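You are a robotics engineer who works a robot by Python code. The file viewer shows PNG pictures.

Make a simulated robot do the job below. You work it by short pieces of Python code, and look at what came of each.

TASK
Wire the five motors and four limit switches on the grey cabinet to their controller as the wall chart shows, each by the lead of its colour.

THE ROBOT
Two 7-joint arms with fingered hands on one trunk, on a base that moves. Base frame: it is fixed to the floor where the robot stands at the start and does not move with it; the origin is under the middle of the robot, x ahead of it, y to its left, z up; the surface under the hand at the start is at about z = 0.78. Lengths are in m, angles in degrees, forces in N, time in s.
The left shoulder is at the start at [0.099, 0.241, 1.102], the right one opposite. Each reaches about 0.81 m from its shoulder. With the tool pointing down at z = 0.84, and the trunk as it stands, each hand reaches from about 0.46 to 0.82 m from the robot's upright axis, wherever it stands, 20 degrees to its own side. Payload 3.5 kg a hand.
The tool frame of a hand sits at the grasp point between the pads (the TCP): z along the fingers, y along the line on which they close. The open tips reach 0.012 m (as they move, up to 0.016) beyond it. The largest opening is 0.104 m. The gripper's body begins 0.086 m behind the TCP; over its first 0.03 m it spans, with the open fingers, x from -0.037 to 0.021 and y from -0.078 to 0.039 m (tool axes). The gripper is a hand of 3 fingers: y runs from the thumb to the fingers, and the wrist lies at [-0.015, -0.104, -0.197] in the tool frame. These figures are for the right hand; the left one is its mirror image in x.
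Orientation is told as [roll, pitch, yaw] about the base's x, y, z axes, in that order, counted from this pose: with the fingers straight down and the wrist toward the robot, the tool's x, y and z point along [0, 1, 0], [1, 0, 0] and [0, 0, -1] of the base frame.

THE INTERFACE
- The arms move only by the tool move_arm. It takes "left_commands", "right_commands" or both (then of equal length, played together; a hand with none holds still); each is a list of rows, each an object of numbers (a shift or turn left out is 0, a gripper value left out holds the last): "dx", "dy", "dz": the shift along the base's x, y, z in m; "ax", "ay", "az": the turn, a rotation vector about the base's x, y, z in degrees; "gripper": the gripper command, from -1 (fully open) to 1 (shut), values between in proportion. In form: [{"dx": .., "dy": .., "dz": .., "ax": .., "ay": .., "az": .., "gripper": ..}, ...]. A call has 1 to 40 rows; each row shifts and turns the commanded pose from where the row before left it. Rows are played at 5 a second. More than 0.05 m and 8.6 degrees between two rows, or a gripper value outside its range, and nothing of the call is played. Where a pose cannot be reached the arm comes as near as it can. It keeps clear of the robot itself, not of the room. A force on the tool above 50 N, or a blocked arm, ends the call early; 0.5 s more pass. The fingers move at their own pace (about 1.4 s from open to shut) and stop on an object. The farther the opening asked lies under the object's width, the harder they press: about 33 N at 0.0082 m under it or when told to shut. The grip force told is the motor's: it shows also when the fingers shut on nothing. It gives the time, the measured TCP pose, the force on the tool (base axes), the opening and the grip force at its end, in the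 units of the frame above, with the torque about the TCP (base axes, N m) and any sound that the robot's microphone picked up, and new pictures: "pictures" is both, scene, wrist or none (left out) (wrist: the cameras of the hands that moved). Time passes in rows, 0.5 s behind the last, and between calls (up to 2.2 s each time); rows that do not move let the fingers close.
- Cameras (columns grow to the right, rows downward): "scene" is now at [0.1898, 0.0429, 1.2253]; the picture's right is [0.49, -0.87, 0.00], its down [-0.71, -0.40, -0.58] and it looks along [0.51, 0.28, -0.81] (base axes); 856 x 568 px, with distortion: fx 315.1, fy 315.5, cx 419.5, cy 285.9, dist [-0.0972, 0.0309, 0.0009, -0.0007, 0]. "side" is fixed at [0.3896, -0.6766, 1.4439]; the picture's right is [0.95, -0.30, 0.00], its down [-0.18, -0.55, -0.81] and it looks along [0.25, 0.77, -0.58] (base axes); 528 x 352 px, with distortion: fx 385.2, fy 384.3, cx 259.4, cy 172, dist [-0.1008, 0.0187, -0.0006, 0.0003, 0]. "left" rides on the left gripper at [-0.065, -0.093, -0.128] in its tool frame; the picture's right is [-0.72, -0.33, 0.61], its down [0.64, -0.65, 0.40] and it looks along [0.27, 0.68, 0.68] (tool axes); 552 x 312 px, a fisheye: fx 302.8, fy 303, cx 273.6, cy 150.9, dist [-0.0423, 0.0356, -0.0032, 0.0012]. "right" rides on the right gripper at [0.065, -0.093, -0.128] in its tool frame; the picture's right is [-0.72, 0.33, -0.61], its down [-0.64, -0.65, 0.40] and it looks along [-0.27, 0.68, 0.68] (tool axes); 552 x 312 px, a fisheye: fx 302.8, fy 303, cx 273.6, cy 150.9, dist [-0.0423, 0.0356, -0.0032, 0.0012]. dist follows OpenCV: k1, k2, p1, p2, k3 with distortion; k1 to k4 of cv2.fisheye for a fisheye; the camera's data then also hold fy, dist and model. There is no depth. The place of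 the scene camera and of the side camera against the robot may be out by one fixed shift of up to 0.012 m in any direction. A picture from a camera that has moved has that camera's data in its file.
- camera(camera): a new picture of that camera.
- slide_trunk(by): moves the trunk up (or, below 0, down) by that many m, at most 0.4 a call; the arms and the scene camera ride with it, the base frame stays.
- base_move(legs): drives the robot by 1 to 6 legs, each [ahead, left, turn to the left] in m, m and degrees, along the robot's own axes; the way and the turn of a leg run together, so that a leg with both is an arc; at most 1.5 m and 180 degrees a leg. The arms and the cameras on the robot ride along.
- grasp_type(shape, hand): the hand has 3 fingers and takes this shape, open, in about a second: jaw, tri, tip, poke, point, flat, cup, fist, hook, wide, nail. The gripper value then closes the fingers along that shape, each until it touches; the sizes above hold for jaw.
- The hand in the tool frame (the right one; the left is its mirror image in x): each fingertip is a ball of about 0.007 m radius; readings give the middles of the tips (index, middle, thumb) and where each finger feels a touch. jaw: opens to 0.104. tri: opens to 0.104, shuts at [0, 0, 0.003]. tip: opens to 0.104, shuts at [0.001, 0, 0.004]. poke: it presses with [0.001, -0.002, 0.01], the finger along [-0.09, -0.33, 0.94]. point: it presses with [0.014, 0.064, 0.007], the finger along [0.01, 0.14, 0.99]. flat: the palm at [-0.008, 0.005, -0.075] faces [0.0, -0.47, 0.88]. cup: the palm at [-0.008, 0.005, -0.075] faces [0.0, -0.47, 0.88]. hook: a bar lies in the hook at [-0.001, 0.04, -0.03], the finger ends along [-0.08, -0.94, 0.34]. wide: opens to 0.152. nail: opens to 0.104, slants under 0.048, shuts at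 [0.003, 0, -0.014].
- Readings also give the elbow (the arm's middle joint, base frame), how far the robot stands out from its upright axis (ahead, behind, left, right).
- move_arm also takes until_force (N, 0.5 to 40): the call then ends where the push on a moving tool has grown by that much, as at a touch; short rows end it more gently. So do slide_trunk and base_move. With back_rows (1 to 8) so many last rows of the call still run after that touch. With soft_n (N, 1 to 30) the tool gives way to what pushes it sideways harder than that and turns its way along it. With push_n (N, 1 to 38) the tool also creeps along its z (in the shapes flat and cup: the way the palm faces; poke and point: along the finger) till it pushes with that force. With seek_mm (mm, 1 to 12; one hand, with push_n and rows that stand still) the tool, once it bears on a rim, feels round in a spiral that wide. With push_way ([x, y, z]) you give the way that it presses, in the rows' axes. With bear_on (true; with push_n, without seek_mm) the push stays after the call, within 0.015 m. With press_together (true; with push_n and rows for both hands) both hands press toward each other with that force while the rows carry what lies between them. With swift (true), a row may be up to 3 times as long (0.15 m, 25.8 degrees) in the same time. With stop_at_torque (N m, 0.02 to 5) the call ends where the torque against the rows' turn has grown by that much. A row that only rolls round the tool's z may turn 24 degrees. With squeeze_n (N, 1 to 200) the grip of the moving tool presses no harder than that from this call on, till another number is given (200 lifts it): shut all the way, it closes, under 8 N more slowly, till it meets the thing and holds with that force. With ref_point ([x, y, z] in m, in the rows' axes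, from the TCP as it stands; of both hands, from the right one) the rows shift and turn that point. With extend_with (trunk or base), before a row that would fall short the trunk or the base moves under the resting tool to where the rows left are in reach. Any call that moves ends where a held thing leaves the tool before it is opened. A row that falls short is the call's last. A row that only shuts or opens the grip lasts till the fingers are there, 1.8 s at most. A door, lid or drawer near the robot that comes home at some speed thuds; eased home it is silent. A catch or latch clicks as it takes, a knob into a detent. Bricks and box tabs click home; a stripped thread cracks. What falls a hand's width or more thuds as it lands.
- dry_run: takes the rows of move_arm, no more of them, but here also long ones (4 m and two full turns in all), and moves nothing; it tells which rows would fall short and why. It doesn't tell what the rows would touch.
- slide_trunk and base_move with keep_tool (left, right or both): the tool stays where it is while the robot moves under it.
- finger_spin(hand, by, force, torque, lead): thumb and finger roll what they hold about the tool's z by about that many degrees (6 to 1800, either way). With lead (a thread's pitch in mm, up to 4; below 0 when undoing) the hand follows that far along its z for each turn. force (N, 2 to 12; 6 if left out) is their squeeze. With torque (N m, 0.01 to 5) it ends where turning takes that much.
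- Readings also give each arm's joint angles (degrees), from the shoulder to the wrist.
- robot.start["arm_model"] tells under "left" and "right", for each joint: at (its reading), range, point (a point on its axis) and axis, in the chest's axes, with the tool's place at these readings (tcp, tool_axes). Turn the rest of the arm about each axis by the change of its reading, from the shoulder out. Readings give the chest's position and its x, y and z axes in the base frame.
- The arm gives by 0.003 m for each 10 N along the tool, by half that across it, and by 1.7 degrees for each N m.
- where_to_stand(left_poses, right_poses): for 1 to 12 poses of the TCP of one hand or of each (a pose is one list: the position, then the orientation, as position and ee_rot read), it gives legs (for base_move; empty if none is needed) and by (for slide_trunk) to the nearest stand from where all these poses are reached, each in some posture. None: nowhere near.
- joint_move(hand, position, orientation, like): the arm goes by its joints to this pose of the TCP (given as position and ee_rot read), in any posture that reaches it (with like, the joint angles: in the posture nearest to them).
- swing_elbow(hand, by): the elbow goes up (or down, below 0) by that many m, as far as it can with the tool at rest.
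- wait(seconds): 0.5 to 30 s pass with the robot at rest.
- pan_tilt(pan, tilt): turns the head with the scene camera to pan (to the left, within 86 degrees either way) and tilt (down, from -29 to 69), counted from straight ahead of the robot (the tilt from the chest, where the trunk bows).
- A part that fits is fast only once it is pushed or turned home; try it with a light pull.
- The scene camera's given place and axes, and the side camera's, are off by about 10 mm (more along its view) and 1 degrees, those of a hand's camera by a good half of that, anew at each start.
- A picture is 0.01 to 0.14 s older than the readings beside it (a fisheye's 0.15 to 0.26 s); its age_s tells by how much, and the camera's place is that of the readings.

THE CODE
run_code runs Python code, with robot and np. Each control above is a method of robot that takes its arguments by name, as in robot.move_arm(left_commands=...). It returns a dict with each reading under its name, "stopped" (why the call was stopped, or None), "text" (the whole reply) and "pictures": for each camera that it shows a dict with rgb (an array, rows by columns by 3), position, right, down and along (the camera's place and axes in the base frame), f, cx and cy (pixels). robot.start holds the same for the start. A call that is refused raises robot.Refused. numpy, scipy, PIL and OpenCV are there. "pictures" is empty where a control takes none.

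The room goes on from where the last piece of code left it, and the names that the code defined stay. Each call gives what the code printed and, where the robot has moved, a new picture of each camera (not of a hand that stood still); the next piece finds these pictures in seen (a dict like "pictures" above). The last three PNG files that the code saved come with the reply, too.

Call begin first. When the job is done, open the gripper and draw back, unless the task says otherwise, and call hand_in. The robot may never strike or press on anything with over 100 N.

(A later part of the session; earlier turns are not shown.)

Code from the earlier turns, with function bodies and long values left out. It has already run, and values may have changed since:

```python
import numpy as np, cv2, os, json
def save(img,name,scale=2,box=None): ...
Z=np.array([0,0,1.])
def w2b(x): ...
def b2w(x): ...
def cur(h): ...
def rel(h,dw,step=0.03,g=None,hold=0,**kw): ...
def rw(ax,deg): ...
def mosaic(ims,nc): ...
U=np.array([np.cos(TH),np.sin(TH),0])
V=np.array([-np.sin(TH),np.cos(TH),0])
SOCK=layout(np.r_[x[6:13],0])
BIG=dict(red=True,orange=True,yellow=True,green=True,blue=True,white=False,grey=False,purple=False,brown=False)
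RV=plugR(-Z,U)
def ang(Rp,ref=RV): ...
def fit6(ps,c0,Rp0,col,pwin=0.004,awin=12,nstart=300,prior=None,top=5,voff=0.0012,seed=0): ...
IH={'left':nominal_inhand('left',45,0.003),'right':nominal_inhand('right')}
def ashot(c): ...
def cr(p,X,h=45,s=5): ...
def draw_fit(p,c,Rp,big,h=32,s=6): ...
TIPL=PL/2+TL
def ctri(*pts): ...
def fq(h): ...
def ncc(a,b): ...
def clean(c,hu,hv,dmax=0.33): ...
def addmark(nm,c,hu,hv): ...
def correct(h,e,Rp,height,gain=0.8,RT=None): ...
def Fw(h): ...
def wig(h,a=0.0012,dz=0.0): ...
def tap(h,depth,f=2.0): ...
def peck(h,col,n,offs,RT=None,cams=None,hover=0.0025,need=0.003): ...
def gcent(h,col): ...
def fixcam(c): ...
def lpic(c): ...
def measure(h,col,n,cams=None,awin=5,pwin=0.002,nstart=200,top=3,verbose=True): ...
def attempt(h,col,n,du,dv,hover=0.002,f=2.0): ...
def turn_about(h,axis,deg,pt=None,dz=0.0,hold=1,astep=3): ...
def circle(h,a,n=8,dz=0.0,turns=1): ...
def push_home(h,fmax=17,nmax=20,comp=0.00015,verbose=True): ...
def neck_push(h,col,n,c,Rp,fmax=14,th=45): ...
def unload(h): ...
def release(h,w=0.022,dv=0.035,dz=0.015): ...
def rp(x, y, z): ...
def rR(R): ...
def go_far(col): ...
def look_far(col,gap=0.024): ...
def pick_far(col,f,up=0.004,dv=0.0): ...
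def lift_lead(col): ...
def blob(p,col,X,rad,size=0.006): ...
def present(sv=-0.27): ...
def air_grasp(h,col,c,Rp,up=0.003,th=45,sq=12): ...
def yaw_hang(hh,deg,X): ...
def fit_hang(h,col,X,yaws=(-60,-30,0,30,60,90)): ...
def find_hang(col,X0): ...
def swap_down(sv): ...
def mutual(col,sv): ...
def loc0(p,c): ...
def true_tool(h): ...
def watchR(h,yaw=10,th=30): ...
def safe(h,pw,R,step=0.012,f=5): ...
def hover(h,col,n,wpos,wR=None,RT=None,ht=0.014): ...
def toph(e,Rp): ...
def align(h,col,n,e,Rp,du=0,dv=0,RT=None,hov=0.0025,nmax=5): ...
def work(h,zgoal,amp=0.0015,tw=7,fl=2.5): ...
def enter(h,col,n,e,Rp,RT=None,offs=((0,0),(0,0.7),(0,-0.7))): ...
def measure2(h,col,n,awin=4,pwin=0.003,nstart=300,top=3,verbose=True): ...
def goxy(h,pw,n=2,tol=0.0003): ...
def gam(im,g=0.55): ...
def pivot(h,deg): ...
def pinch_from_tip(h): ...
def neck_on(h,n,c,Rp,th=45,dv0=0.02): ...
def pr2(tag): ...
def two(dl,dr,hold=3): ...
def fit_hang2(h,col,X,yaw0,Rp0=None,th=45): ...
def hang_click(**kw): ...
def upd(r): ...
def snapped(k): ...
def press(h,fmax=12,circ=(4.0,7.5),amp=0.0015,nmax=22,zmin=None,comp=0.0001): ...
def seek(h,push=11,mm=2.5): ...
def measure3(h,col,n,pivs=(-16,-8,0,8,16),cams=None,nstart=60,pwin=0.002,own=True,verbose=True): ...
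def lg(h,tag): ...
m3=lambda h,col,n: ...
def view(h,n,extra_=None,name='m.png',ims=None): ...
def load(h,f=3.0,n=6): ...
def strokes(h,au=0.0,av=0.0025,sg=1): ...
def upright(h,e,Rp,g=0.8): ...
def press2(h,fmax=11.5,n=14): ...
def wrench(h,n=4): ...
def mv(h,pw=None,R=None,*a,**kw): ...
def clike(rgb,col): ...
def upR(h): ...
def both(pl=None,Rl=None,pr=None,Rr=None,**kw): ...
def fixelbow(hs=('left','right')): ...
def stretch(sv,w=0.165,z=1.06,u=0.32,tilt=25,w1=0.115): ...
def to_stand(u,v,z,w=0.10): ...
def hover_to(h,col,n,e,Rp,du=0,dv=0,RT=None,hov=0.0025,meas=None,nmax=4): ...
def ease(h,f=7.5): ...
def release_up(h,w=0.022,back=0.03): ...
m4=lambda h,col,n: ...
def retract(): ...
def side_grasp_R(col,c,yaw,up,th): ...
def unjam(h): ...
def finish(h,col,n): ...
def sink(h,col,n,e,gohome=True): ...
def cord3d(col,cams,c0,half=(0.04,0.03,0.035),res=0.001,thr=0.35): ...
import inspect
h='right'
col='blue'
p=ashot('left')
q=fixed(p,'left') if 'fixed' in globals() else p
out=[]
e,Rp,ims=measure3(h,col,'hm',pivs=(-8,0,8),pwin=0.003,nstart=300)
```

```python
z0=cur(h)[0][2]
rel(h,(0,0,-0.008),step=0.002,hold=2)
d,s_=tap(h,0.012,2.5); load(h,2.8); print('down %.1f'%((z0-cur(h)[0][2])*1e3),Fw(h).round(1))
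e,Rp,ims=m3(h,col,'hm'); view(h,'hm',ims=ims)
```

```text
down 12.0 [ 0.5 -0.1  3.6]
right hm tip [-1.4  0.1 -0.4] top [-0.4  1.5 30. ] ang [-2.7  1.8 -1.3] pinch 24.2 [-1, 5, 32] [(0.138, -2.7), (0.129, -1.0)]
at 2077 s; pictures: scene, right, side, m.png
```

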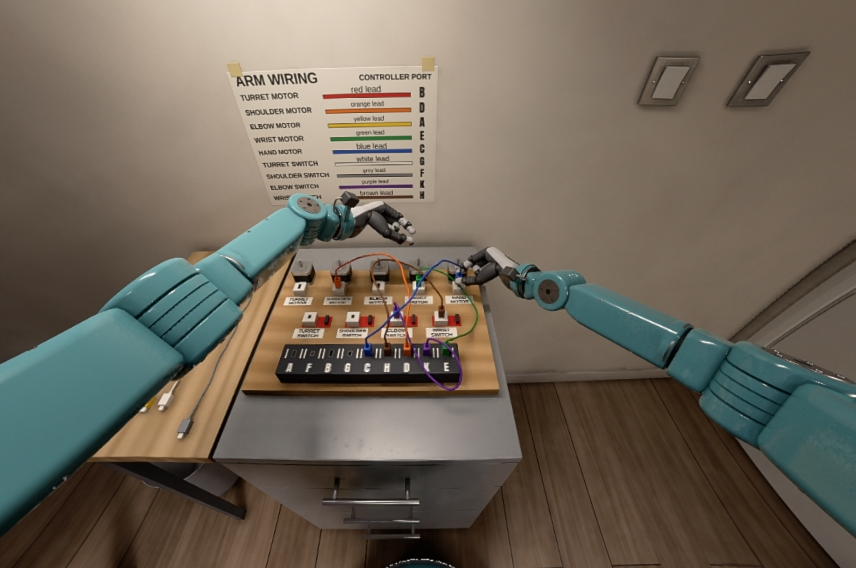

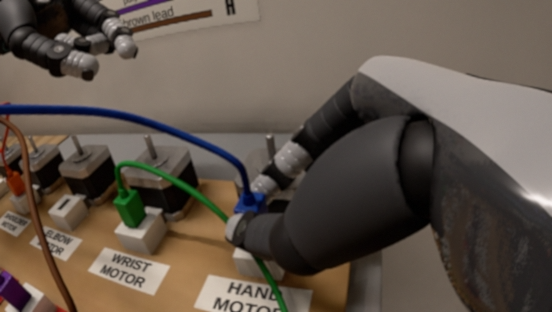

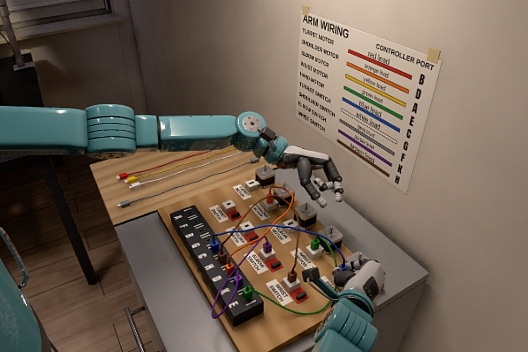

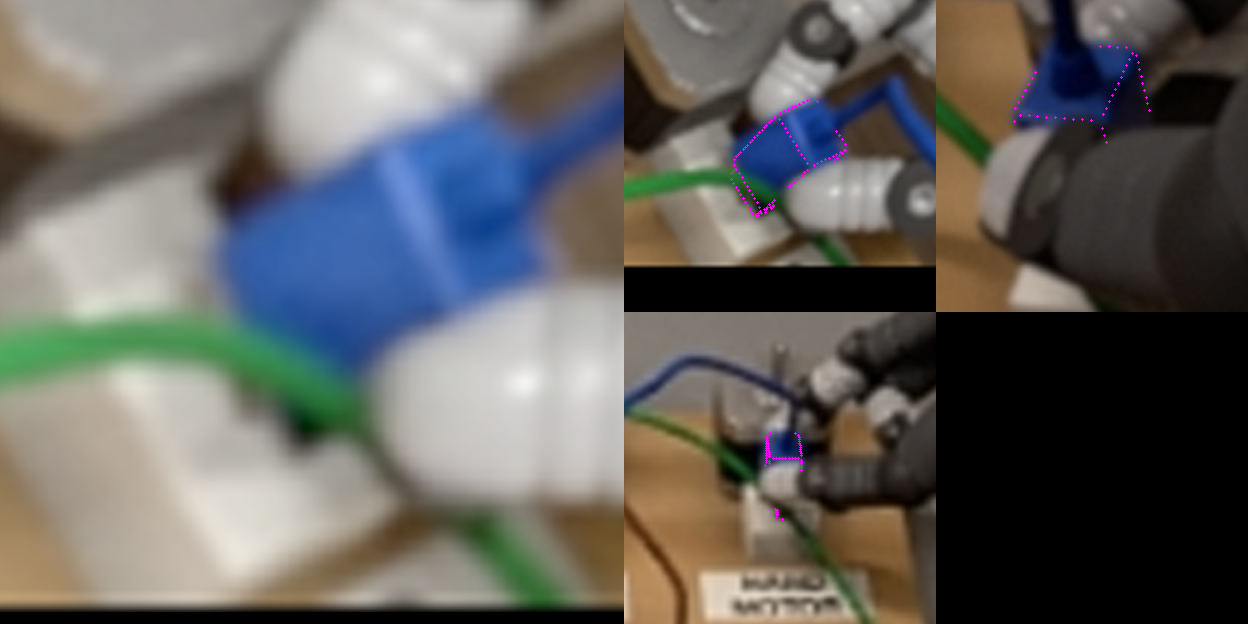

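```python
rel(h,(0,0,0.003),step=0.002,hold=2); rel(h,(-0.0018,-0.0005,0),step=0.001,hold=2)
d,s_=tap(h,0.012,2.5); load(h,2.8); print('down %.1f'%((z0-cur(h)[0][2])*1e3),Fw(h).round(1))
e,Rp,ims=m3(h,col,'hm'); view(h,'hm',ims=ims)
```

```text
down 12.6 [ 0.2 -0.4  3.7]
right hm tip [-1.8 -0.2 -0.5] top [-2.5  0.5 30. ] ang [-1.4 -1.3 -1.4] pinch 22.6 [-1, 5, 32] [(0.095, -1.4), (0.087, -0.7)]
at 2082 s; pictures: scene, side, m.png
```

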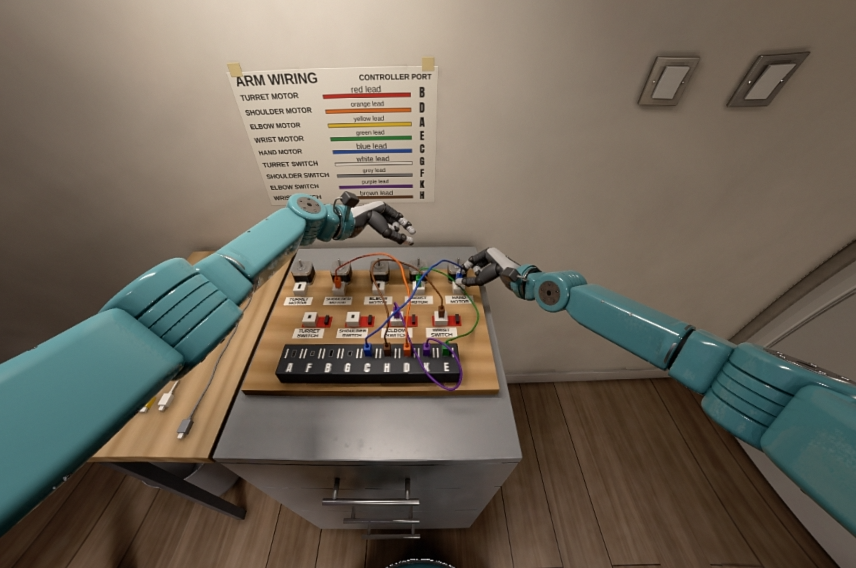

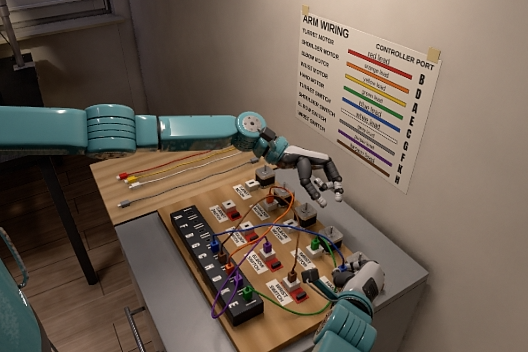

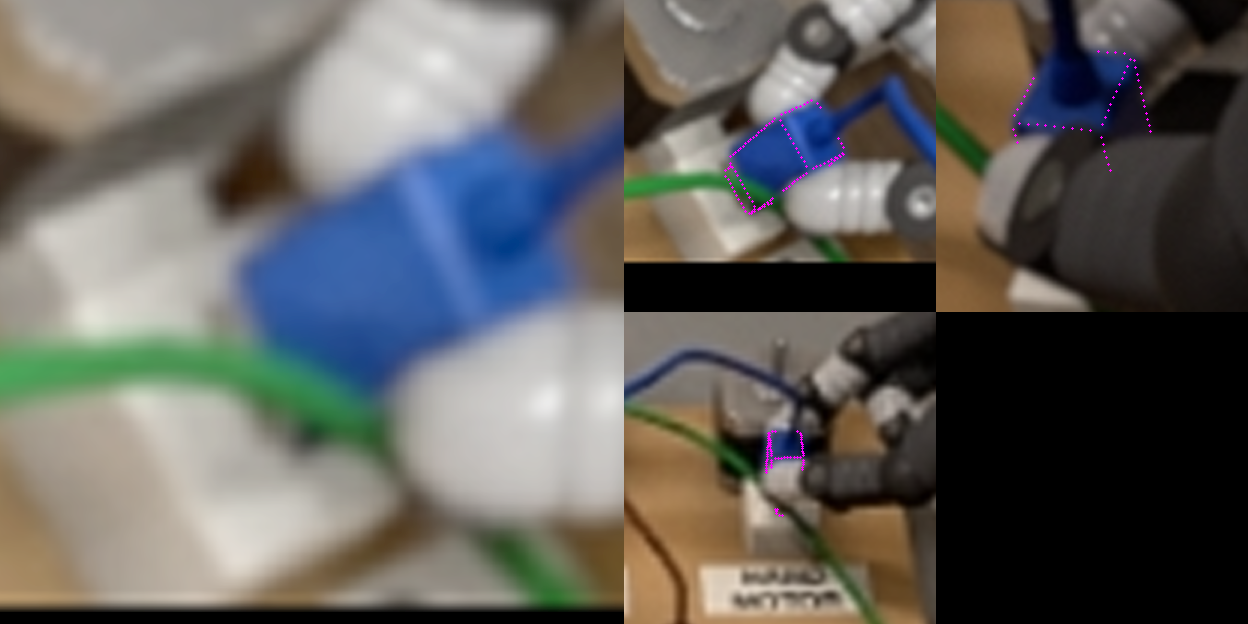

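```python
rel(h,(-0.0015,0,0),step=0.001,hold=3); print(Fw(h).round(1))
strokes(h,0,0.002,1); load(h,3.2,3); print('down %.1f'%((z0-cur(h)[0][2])*1e3),Fw(h).round(1))
e,Rp,ims=m3(h,col,'hm'); view(h,'hm',ims=ims)
```

```text
[ 1.1 -0.5  4.6]
strokes [[1.4, -0.7, 4.3], [0.6, 0.0, 4.9], [1.4, -0.5, 4.0]]
down 12.6 [ 1.4 -0.5  4. ]
right hm tip [-1.3  0.1 -0.1] top [-3.4  0.5 30.3] ang [-0.6 -3.9 -1.4] pinch 22.2 [-1, 5, 32] [(0.049, -0.6), (0.048, -0.2)]
at 2086 s; pictures: scene, side, m.png
```

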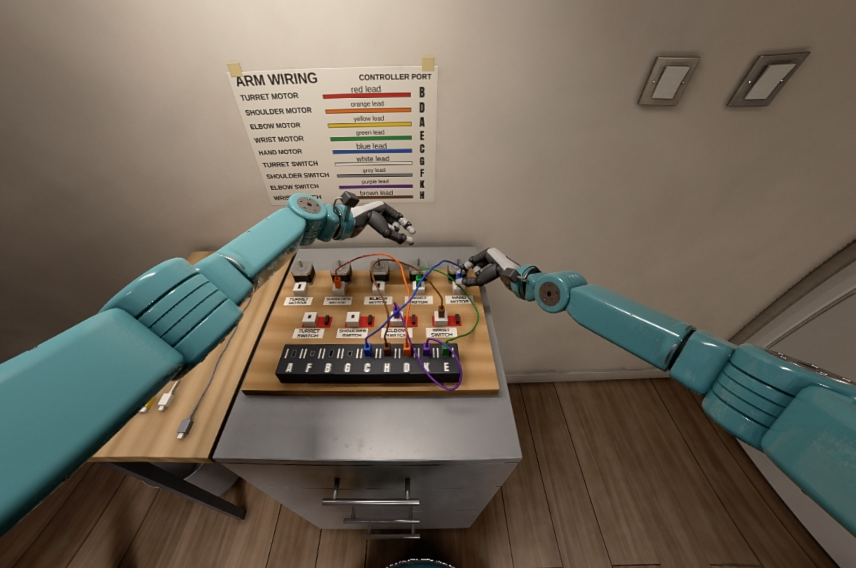

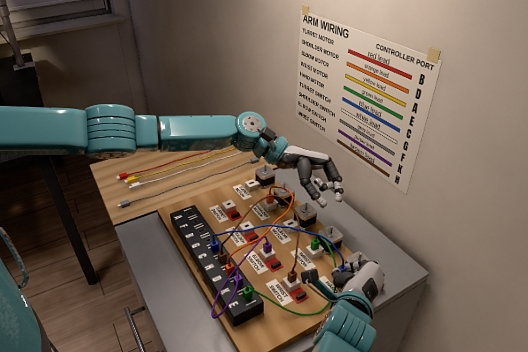

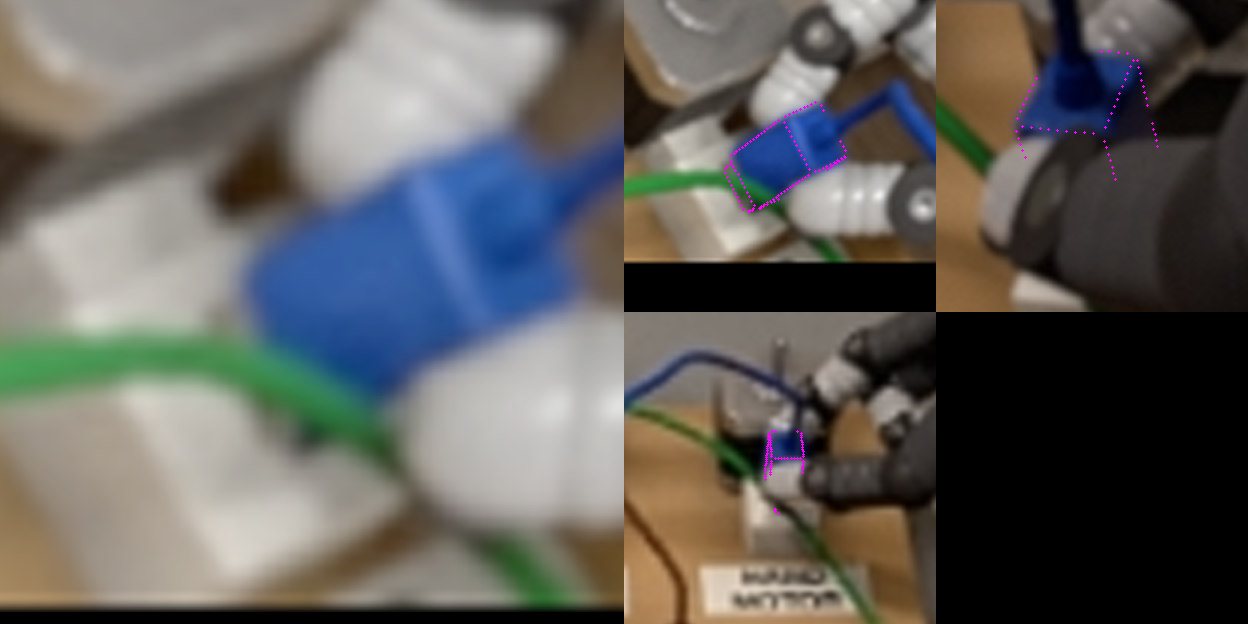

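```python
rel(h,(0,0,0.003),step=0.002,hold=3)
d,s_=tap(h,0.012,2.5); load(h,2.8); print('down %.1f'%((z0-cur(h)[0][2])*1e3),Fw(h).round(1))
e,Rp,ims=m3(h,col,'hm'); view(h,'hm',ims=ims)
```

```text
down 12.9 [ 0.7 -0.4  4.3]
right hm tip [-1.6  0.9 -0.2] top [-3.8  1.4 30.3] ang [-0.8 -4.1 -1.2] pinch 21.2 [-1, 5, 32] [(0.056, -0.8), (0.054, -0.0)]
at 2090 s; pictures: scene, side, m.png
```

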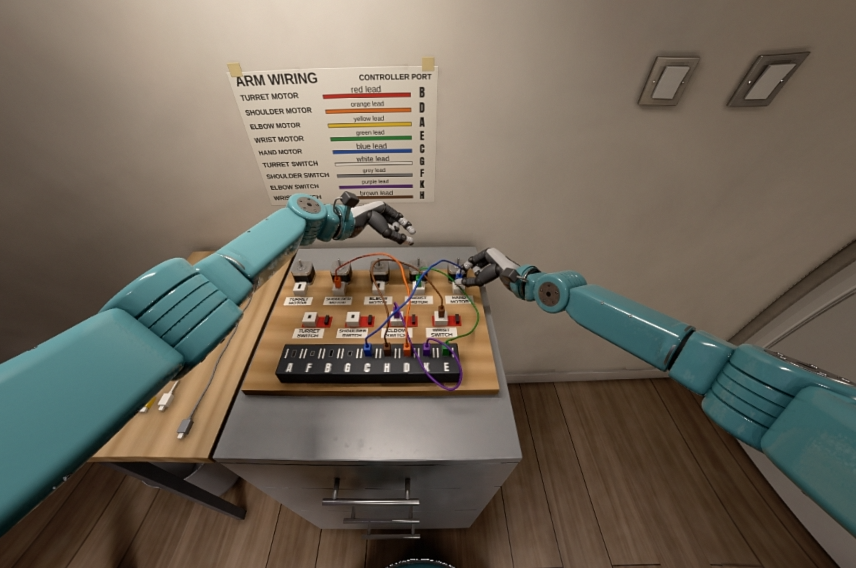

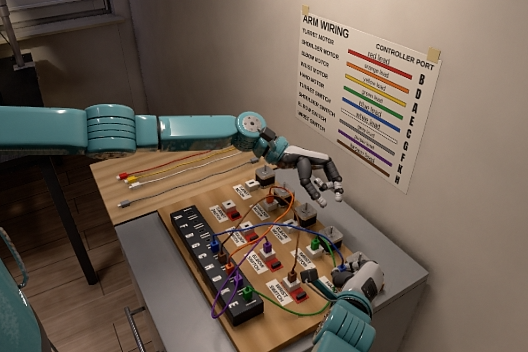

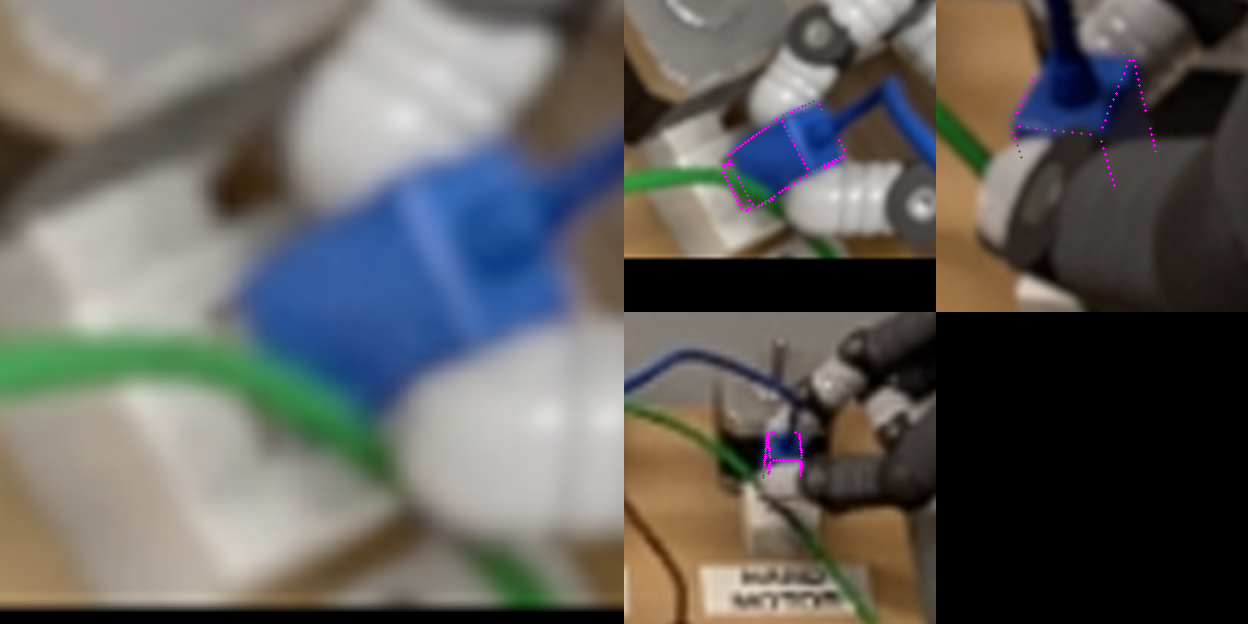

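```python
strokes(h,0,0.003,-1); load(h,3.5,3); print('down %.1f'%((z0-cur(h)[0][2])*1e3),Fw(h).round(1))
strokes(h,0.002,0,-1); load(h,3.5,3); print('down %.1f'%((z0-cur(h)[0][2])*1e3),Fw(h).round(1))
e,Rp,ims=m3(h,col,'hm'); view(h,'hm',ims=ims)
```

```text
strokes [[0.5, -0.2, 3.2], [0.9, -1.0, 4.0], [0.2, -0.3, 4.0]]
down 12.7 [ 0.2 -0.3  4. ]
strokes [[-0.4, -0.4, 3.6], [1.9, -0.9, 4.3], [0.2, -0.1, 3.7]]
down 11.9 [ 0.2 -0.1  3.7]
right hm tip [-1.7  1.1  0.1] top [-4.1  1.4 30.5] ang [-0.4 -4.6 -1.2] pinch 22.2 [-1, 5, 32] [(0.046, -0.4), (0.046, -0.3)]
at 2097 s; pictures: scene, side, m.png
```

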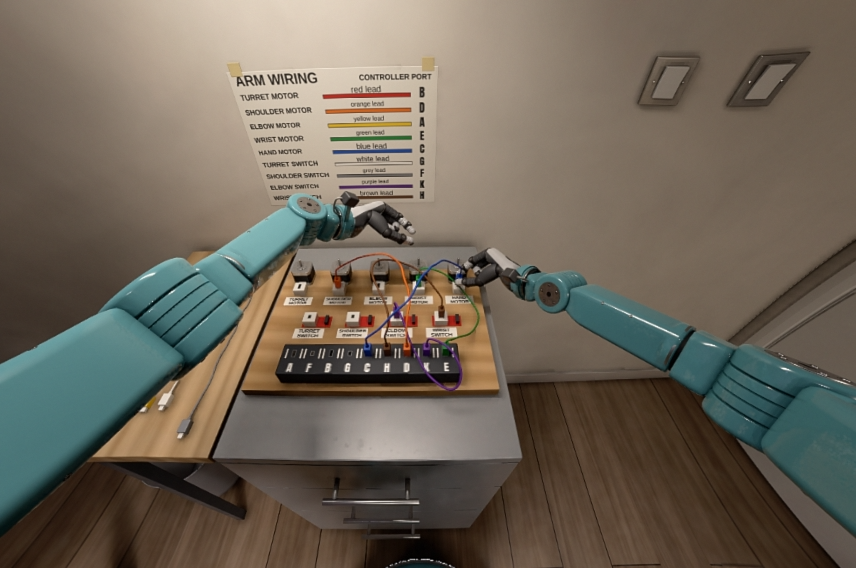

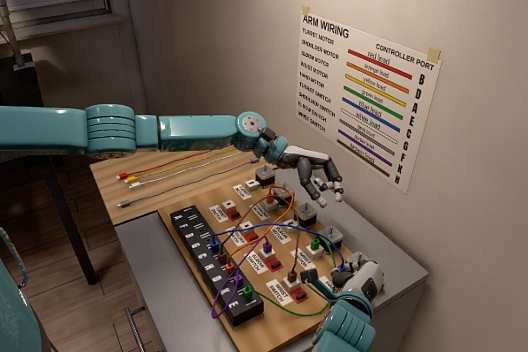

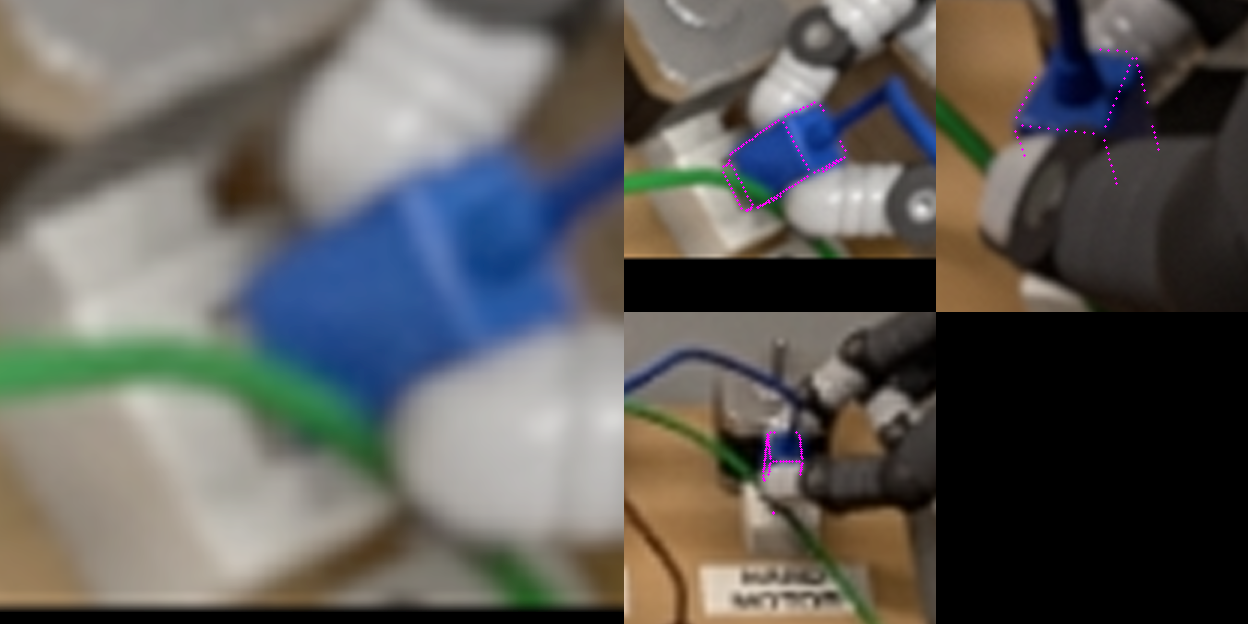

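```python
def retap(h,du,dv,z0,up=0.003):
    rel(h,(0,0,up),step=0.002,hold=2); rel(h,(du*1e-3,dv*1e-3,0),step=0.001,hold=2)
    d,s_=tap(h,0.012,2.5); load(h,2.8); F=Fw(h); dd=(z0-cur(h)[0][2])*1e3
    print('at',(b2w(cur(h)[0])[:2]*1e3).round(1),'down %.1f'%dd,F.round(1)); return dd
retap(h,0.5,-1.2,z0)
e,Rp,ims=m3(h,col,'hm'); view(h,'hm',ims=ims)
```

```text
at [ 611.7 -408.1] down 12.9 [-0.1 -0.2  3.5]
right hm tip [-2.1  0.1 -0. ] top [-3.6 -1.1 30.4] ang [ 2.2 -2.9 -1.6] pinch 22.4 [-1, 5, 32] [(0.089, 2.2), (0.087, 1.4)]
at 2102 s; pictures: scene, side, m.png
```

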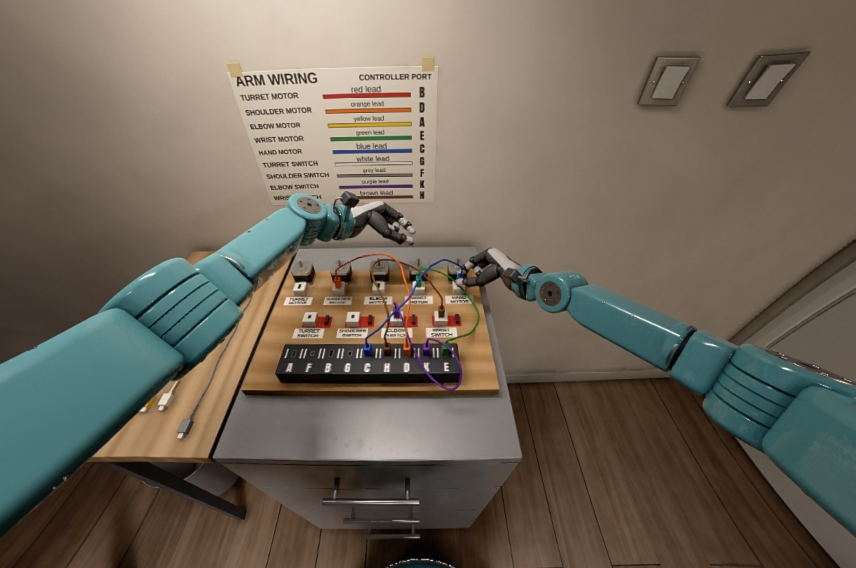

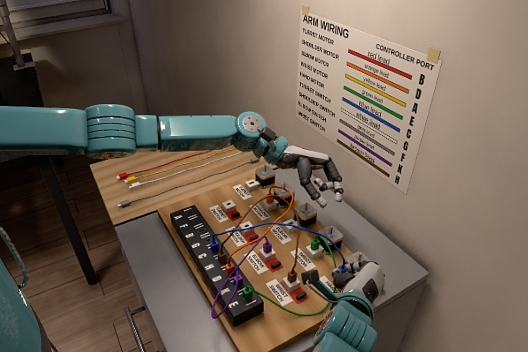

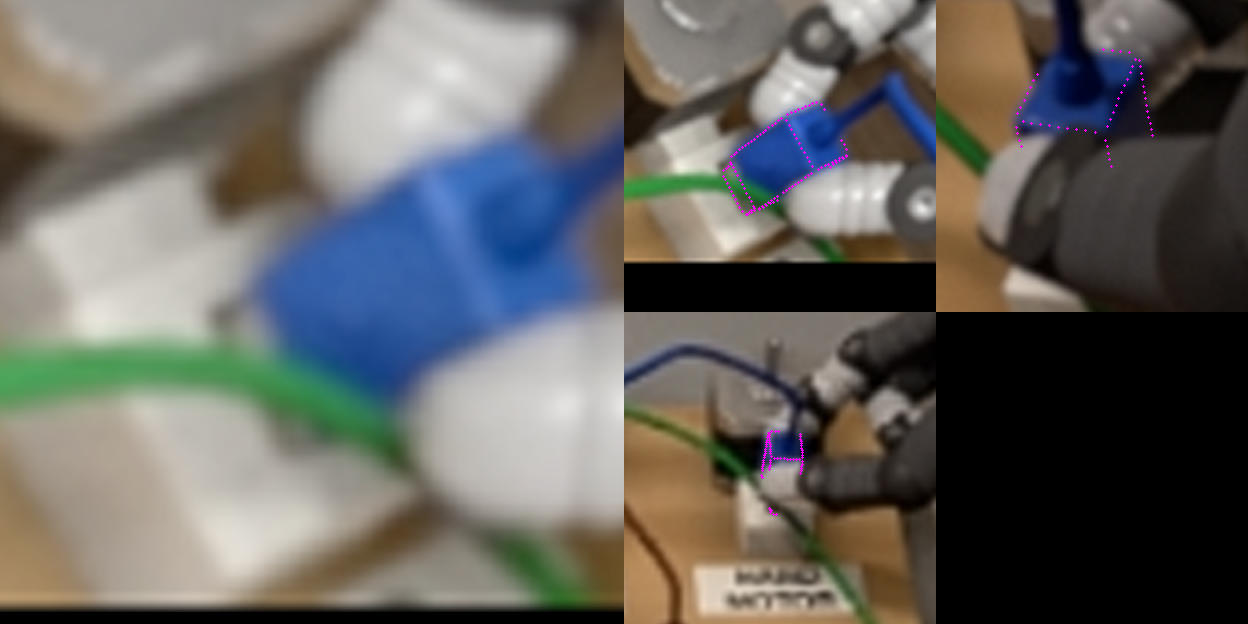

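```python
load(h,4,2); print(Fw(h).round(1))
for a_ in (4,-8,4): turn_about(h,Z,a_,hold=2); print(a_,Fw(h).round(1))
strokes(h,0.0015,0.002,1); load(h,4,3); print('down %.1f'%((z0-cur(h)[0][2])*1e3),Fw(h).round(1))
e,Rp,ims=m3(h,col,'hm'); view(h,'hm',ims=ims)
```

```text
[ 0.1 -0.7  5. ]
4 [ 1.  -0.9  4.6]
-8 [-0.  -0.1  4. ]
4 [-0.6  0.2  4.4]
strokes [[-1.1, -0.3, 4.2], [1.2, 0.0, 4.2], [0.0, -0.3, 4.8], [-0.0, -0.6, 4.5], [0.5, 0.2, 4.4], [0.3, -0.5, 4.6]]
down 13.9 [ 0.3 -0.5  4.6]
right hm tip [-3.5  1.8 -0.4] top [-4.5  0.6 30.1] ang [ 2.4 -1.8 -3. ] pinch 21.9 [0, 5, 33] [(0.056, 2.4), (0.054, 2.4)]
at 2112 s; pictures: scene, side, m.png
```

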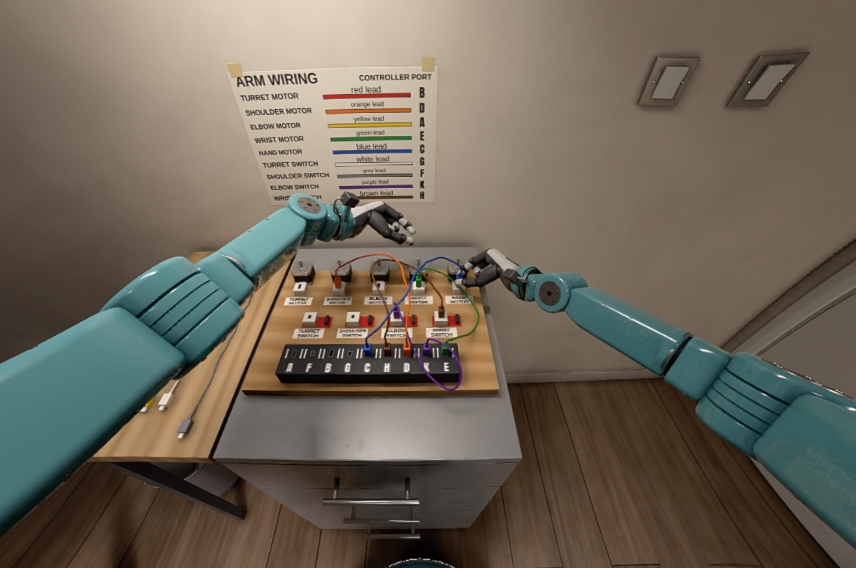

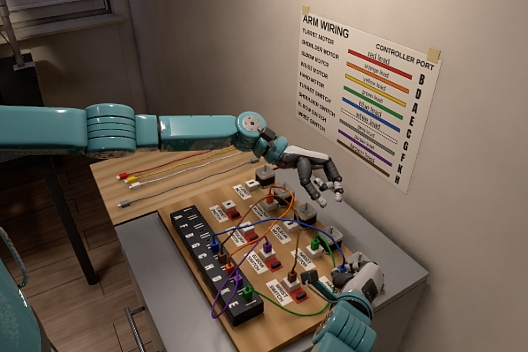

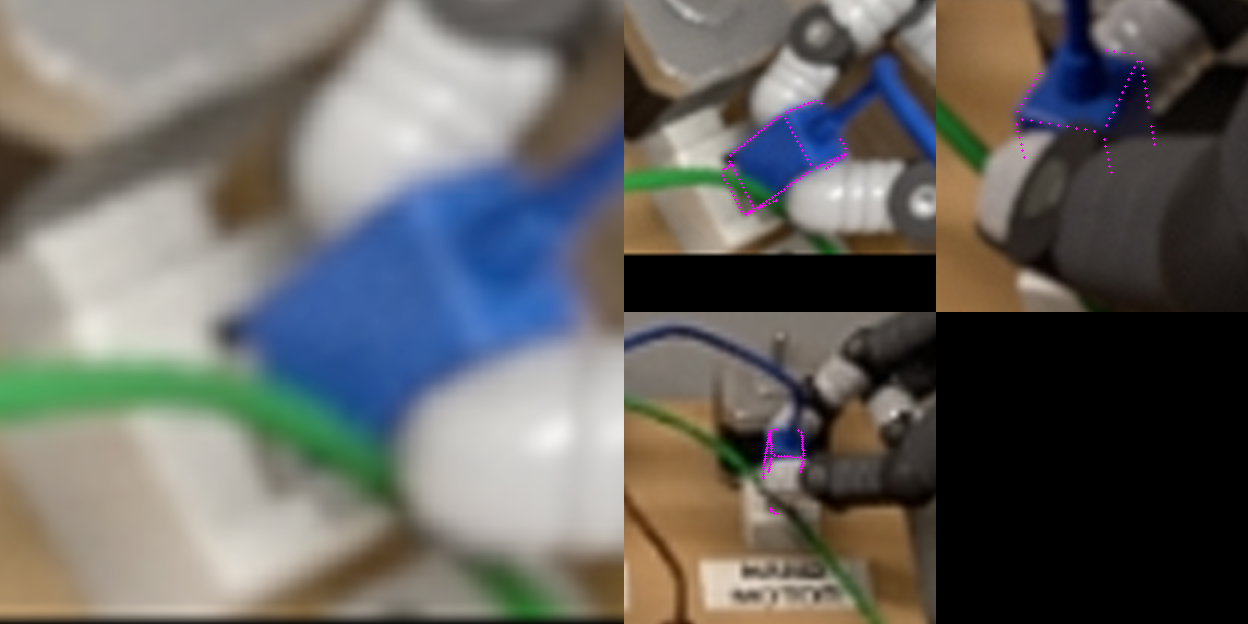

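```python
rel(h,(0,0,0.004),step=0.002,hold=1); rel(h,(0.003,0,0.014),step=0.003,hold=3); print(Fw(h).round(1))
e,Rp,ims=measure3(h,col,'hm',pivs=(-8,0,8),pwin=0.003,nstart=300); view(h,'hm',ims=ims)
```

```text
[0.1 0.3 0.1]
right hm tip [-0.7 -0.  14.6] top [-0.4  0.4 45.1] ang [-0.7  0.5 -4. ] pinch 21.6 [-1, 4, 33] [(0.027, -0.7), (0.027, -1.2), (0.025, 3.5)]
at 2115 s; pictures: scene, right, side, m.png
```

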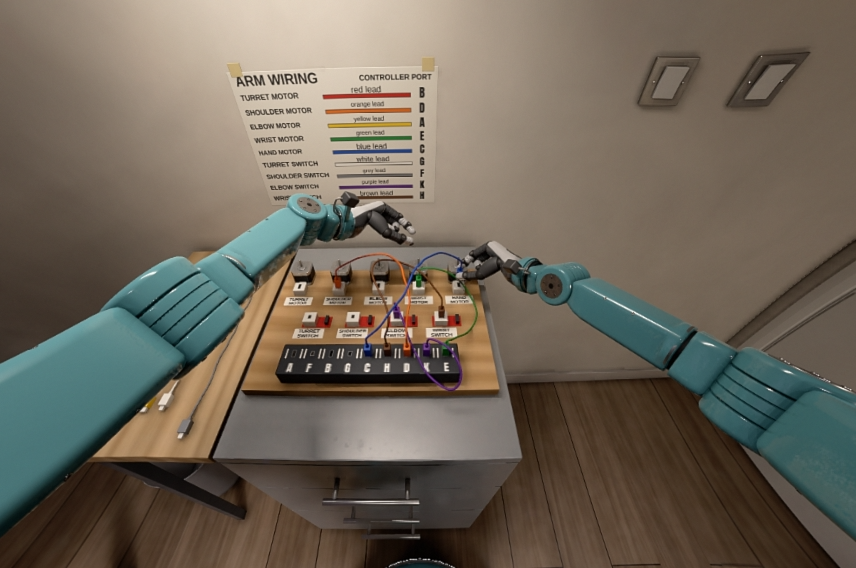

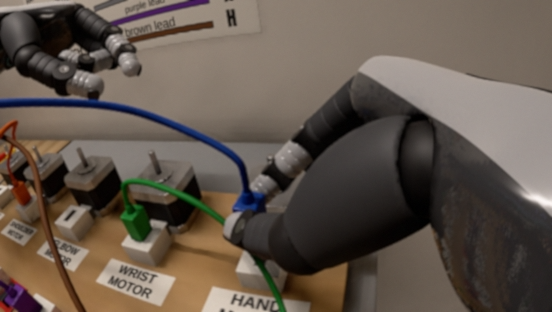

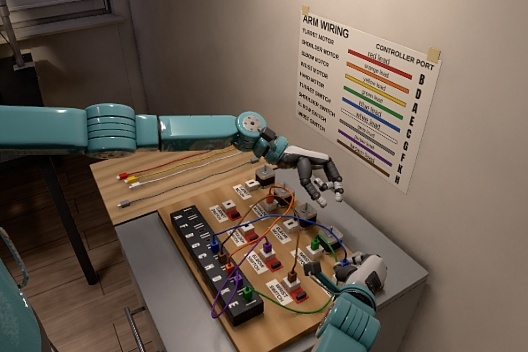

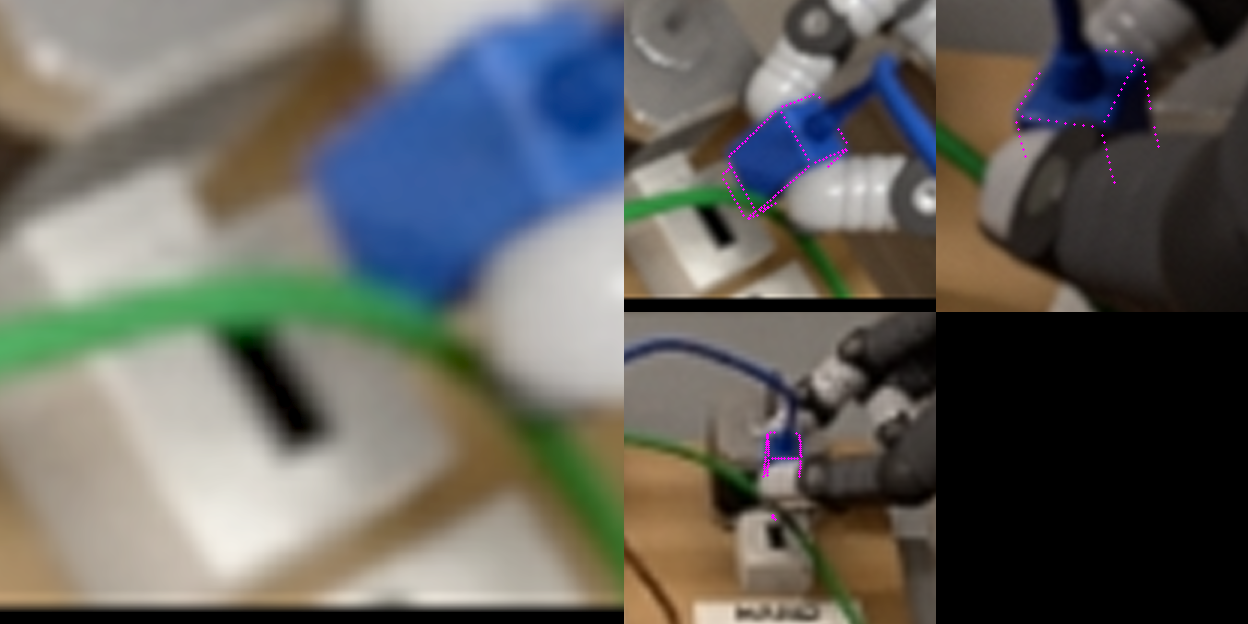

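```python
rel(h,(0,0,0.010),step=0.003,hold=3); upd(robot.wait(seconds=0.5))
ps=[lpic(c_)[1] for c_ in ('left','right')]
tp,tR=cur(h); c0=tp+tR@IH[h][0]
for vo in (0.0012,):
    c,Rp,cs,res=fit6(ps,c0,RV,col,pwin=0.004,awin=10,nstart=1200,top=6,voff=vo)
    print((b2w(c+Rp[:,0]*TIPL)-SOCK['hm']).round(4)*1e3,ang(Rp),res[:4])
save(mosaic([draw_fit(p,c_,Rp,BIG[col],30,10) for p,c_ in zip(ps,cs)],2),'m.png',1)
cord3d('green',('left','right','scene'),np.array([0.605,-0.39,0.85]),half=(0.03,0.04,0.03))
```

```text
[ 1.1  0.7 25.1] [ 0.8 -3.3 -3.4] [(0.112, array([-0.7,  1.2, -3.2,  0.4, -0.7, -0.8, -0.4, -0.8])), (0.111, array([-0.9,  1.6, -2.7,  0.5, -0.7, -0.8,  0.1, -0.4])), (0.111, array([-0.9,  1.7, -2.7,  0.4, -0.7, -0.9,  0.2, -0.4])), (0.108, array([-1.1,  2. , -2.3,  0.5, -0.7, -0.9,  0.5, -0.2]))]
[ 605. -402.  843.] [1. 0. 1.] 0.79
[ 607. -398.  847.] [1. 0. 1.] 0.88
[ 610. -386.  858.] [0. 0. 0.] 0.54
[ 615. -382.  854.] [1. 0. 1.] 0.8
[ 616. -358.  868.] [1. 0. 1.] 0.4
[ 616. -354.  870.] [1. 0. 1.] 0.46
at 2117 s; pictures: scene, right, side, m.png
```

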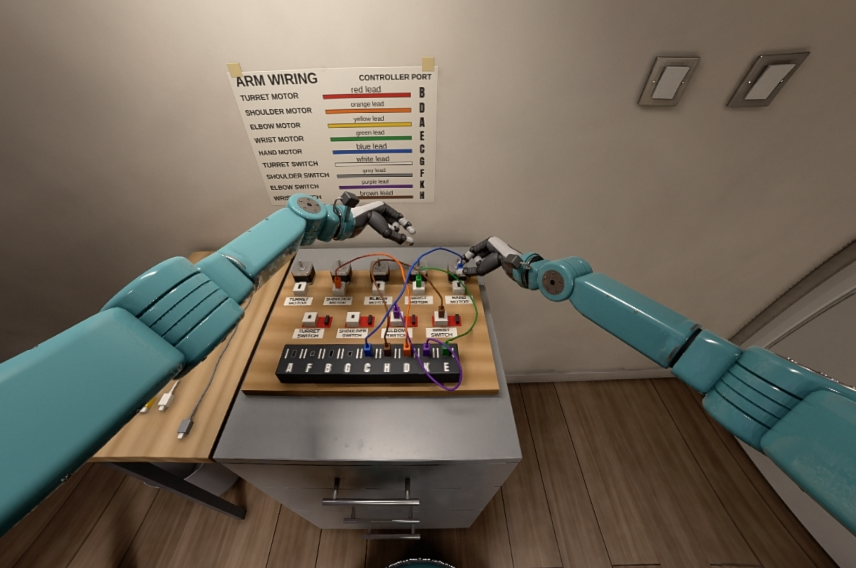

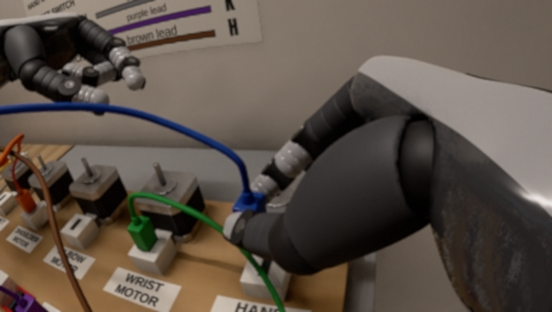

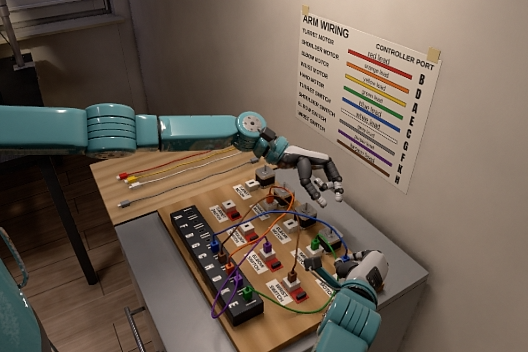

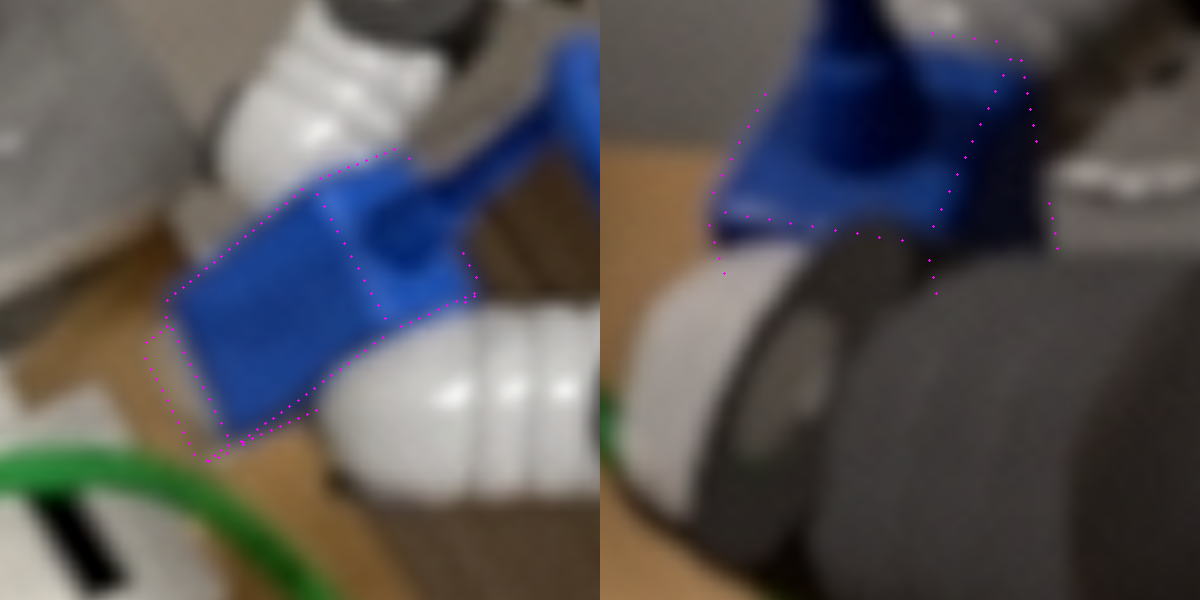

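```python
IH[h]=(tR.T@(c-tp),tR.T@Rp)
rel(h,(0.003,0,-0.014),step=0.003,hold=1,until_force=3)
r=rel(h,(-0.022,-0.004,-0.003),step=0.004,until_force=3); print(r['stopped'],Fw(h).round(1))
r=rel(h,(-0.03,-0.004,-0.012),step=0.004,until_force=3); print(r['stopped'],Fw(h).round(1))
upd(robot.wait(seconds=1.0)); print(b2w(cur(h)[0]))
save(gam(ashot('left')['rgb'],0.8),'a.png',2); save(cr(ashot('scene'),w2b([0.56,-0.39,0.83]),70,6),'b.png',1)
```

```text
None [ 0.2 -0.6 -0.3]
None [-0.1  1.6  0.3]
[ 0.5669 -0.4148  0.8425]
at 2123 s; pictures: scene, right, side, a.png, b.png
```

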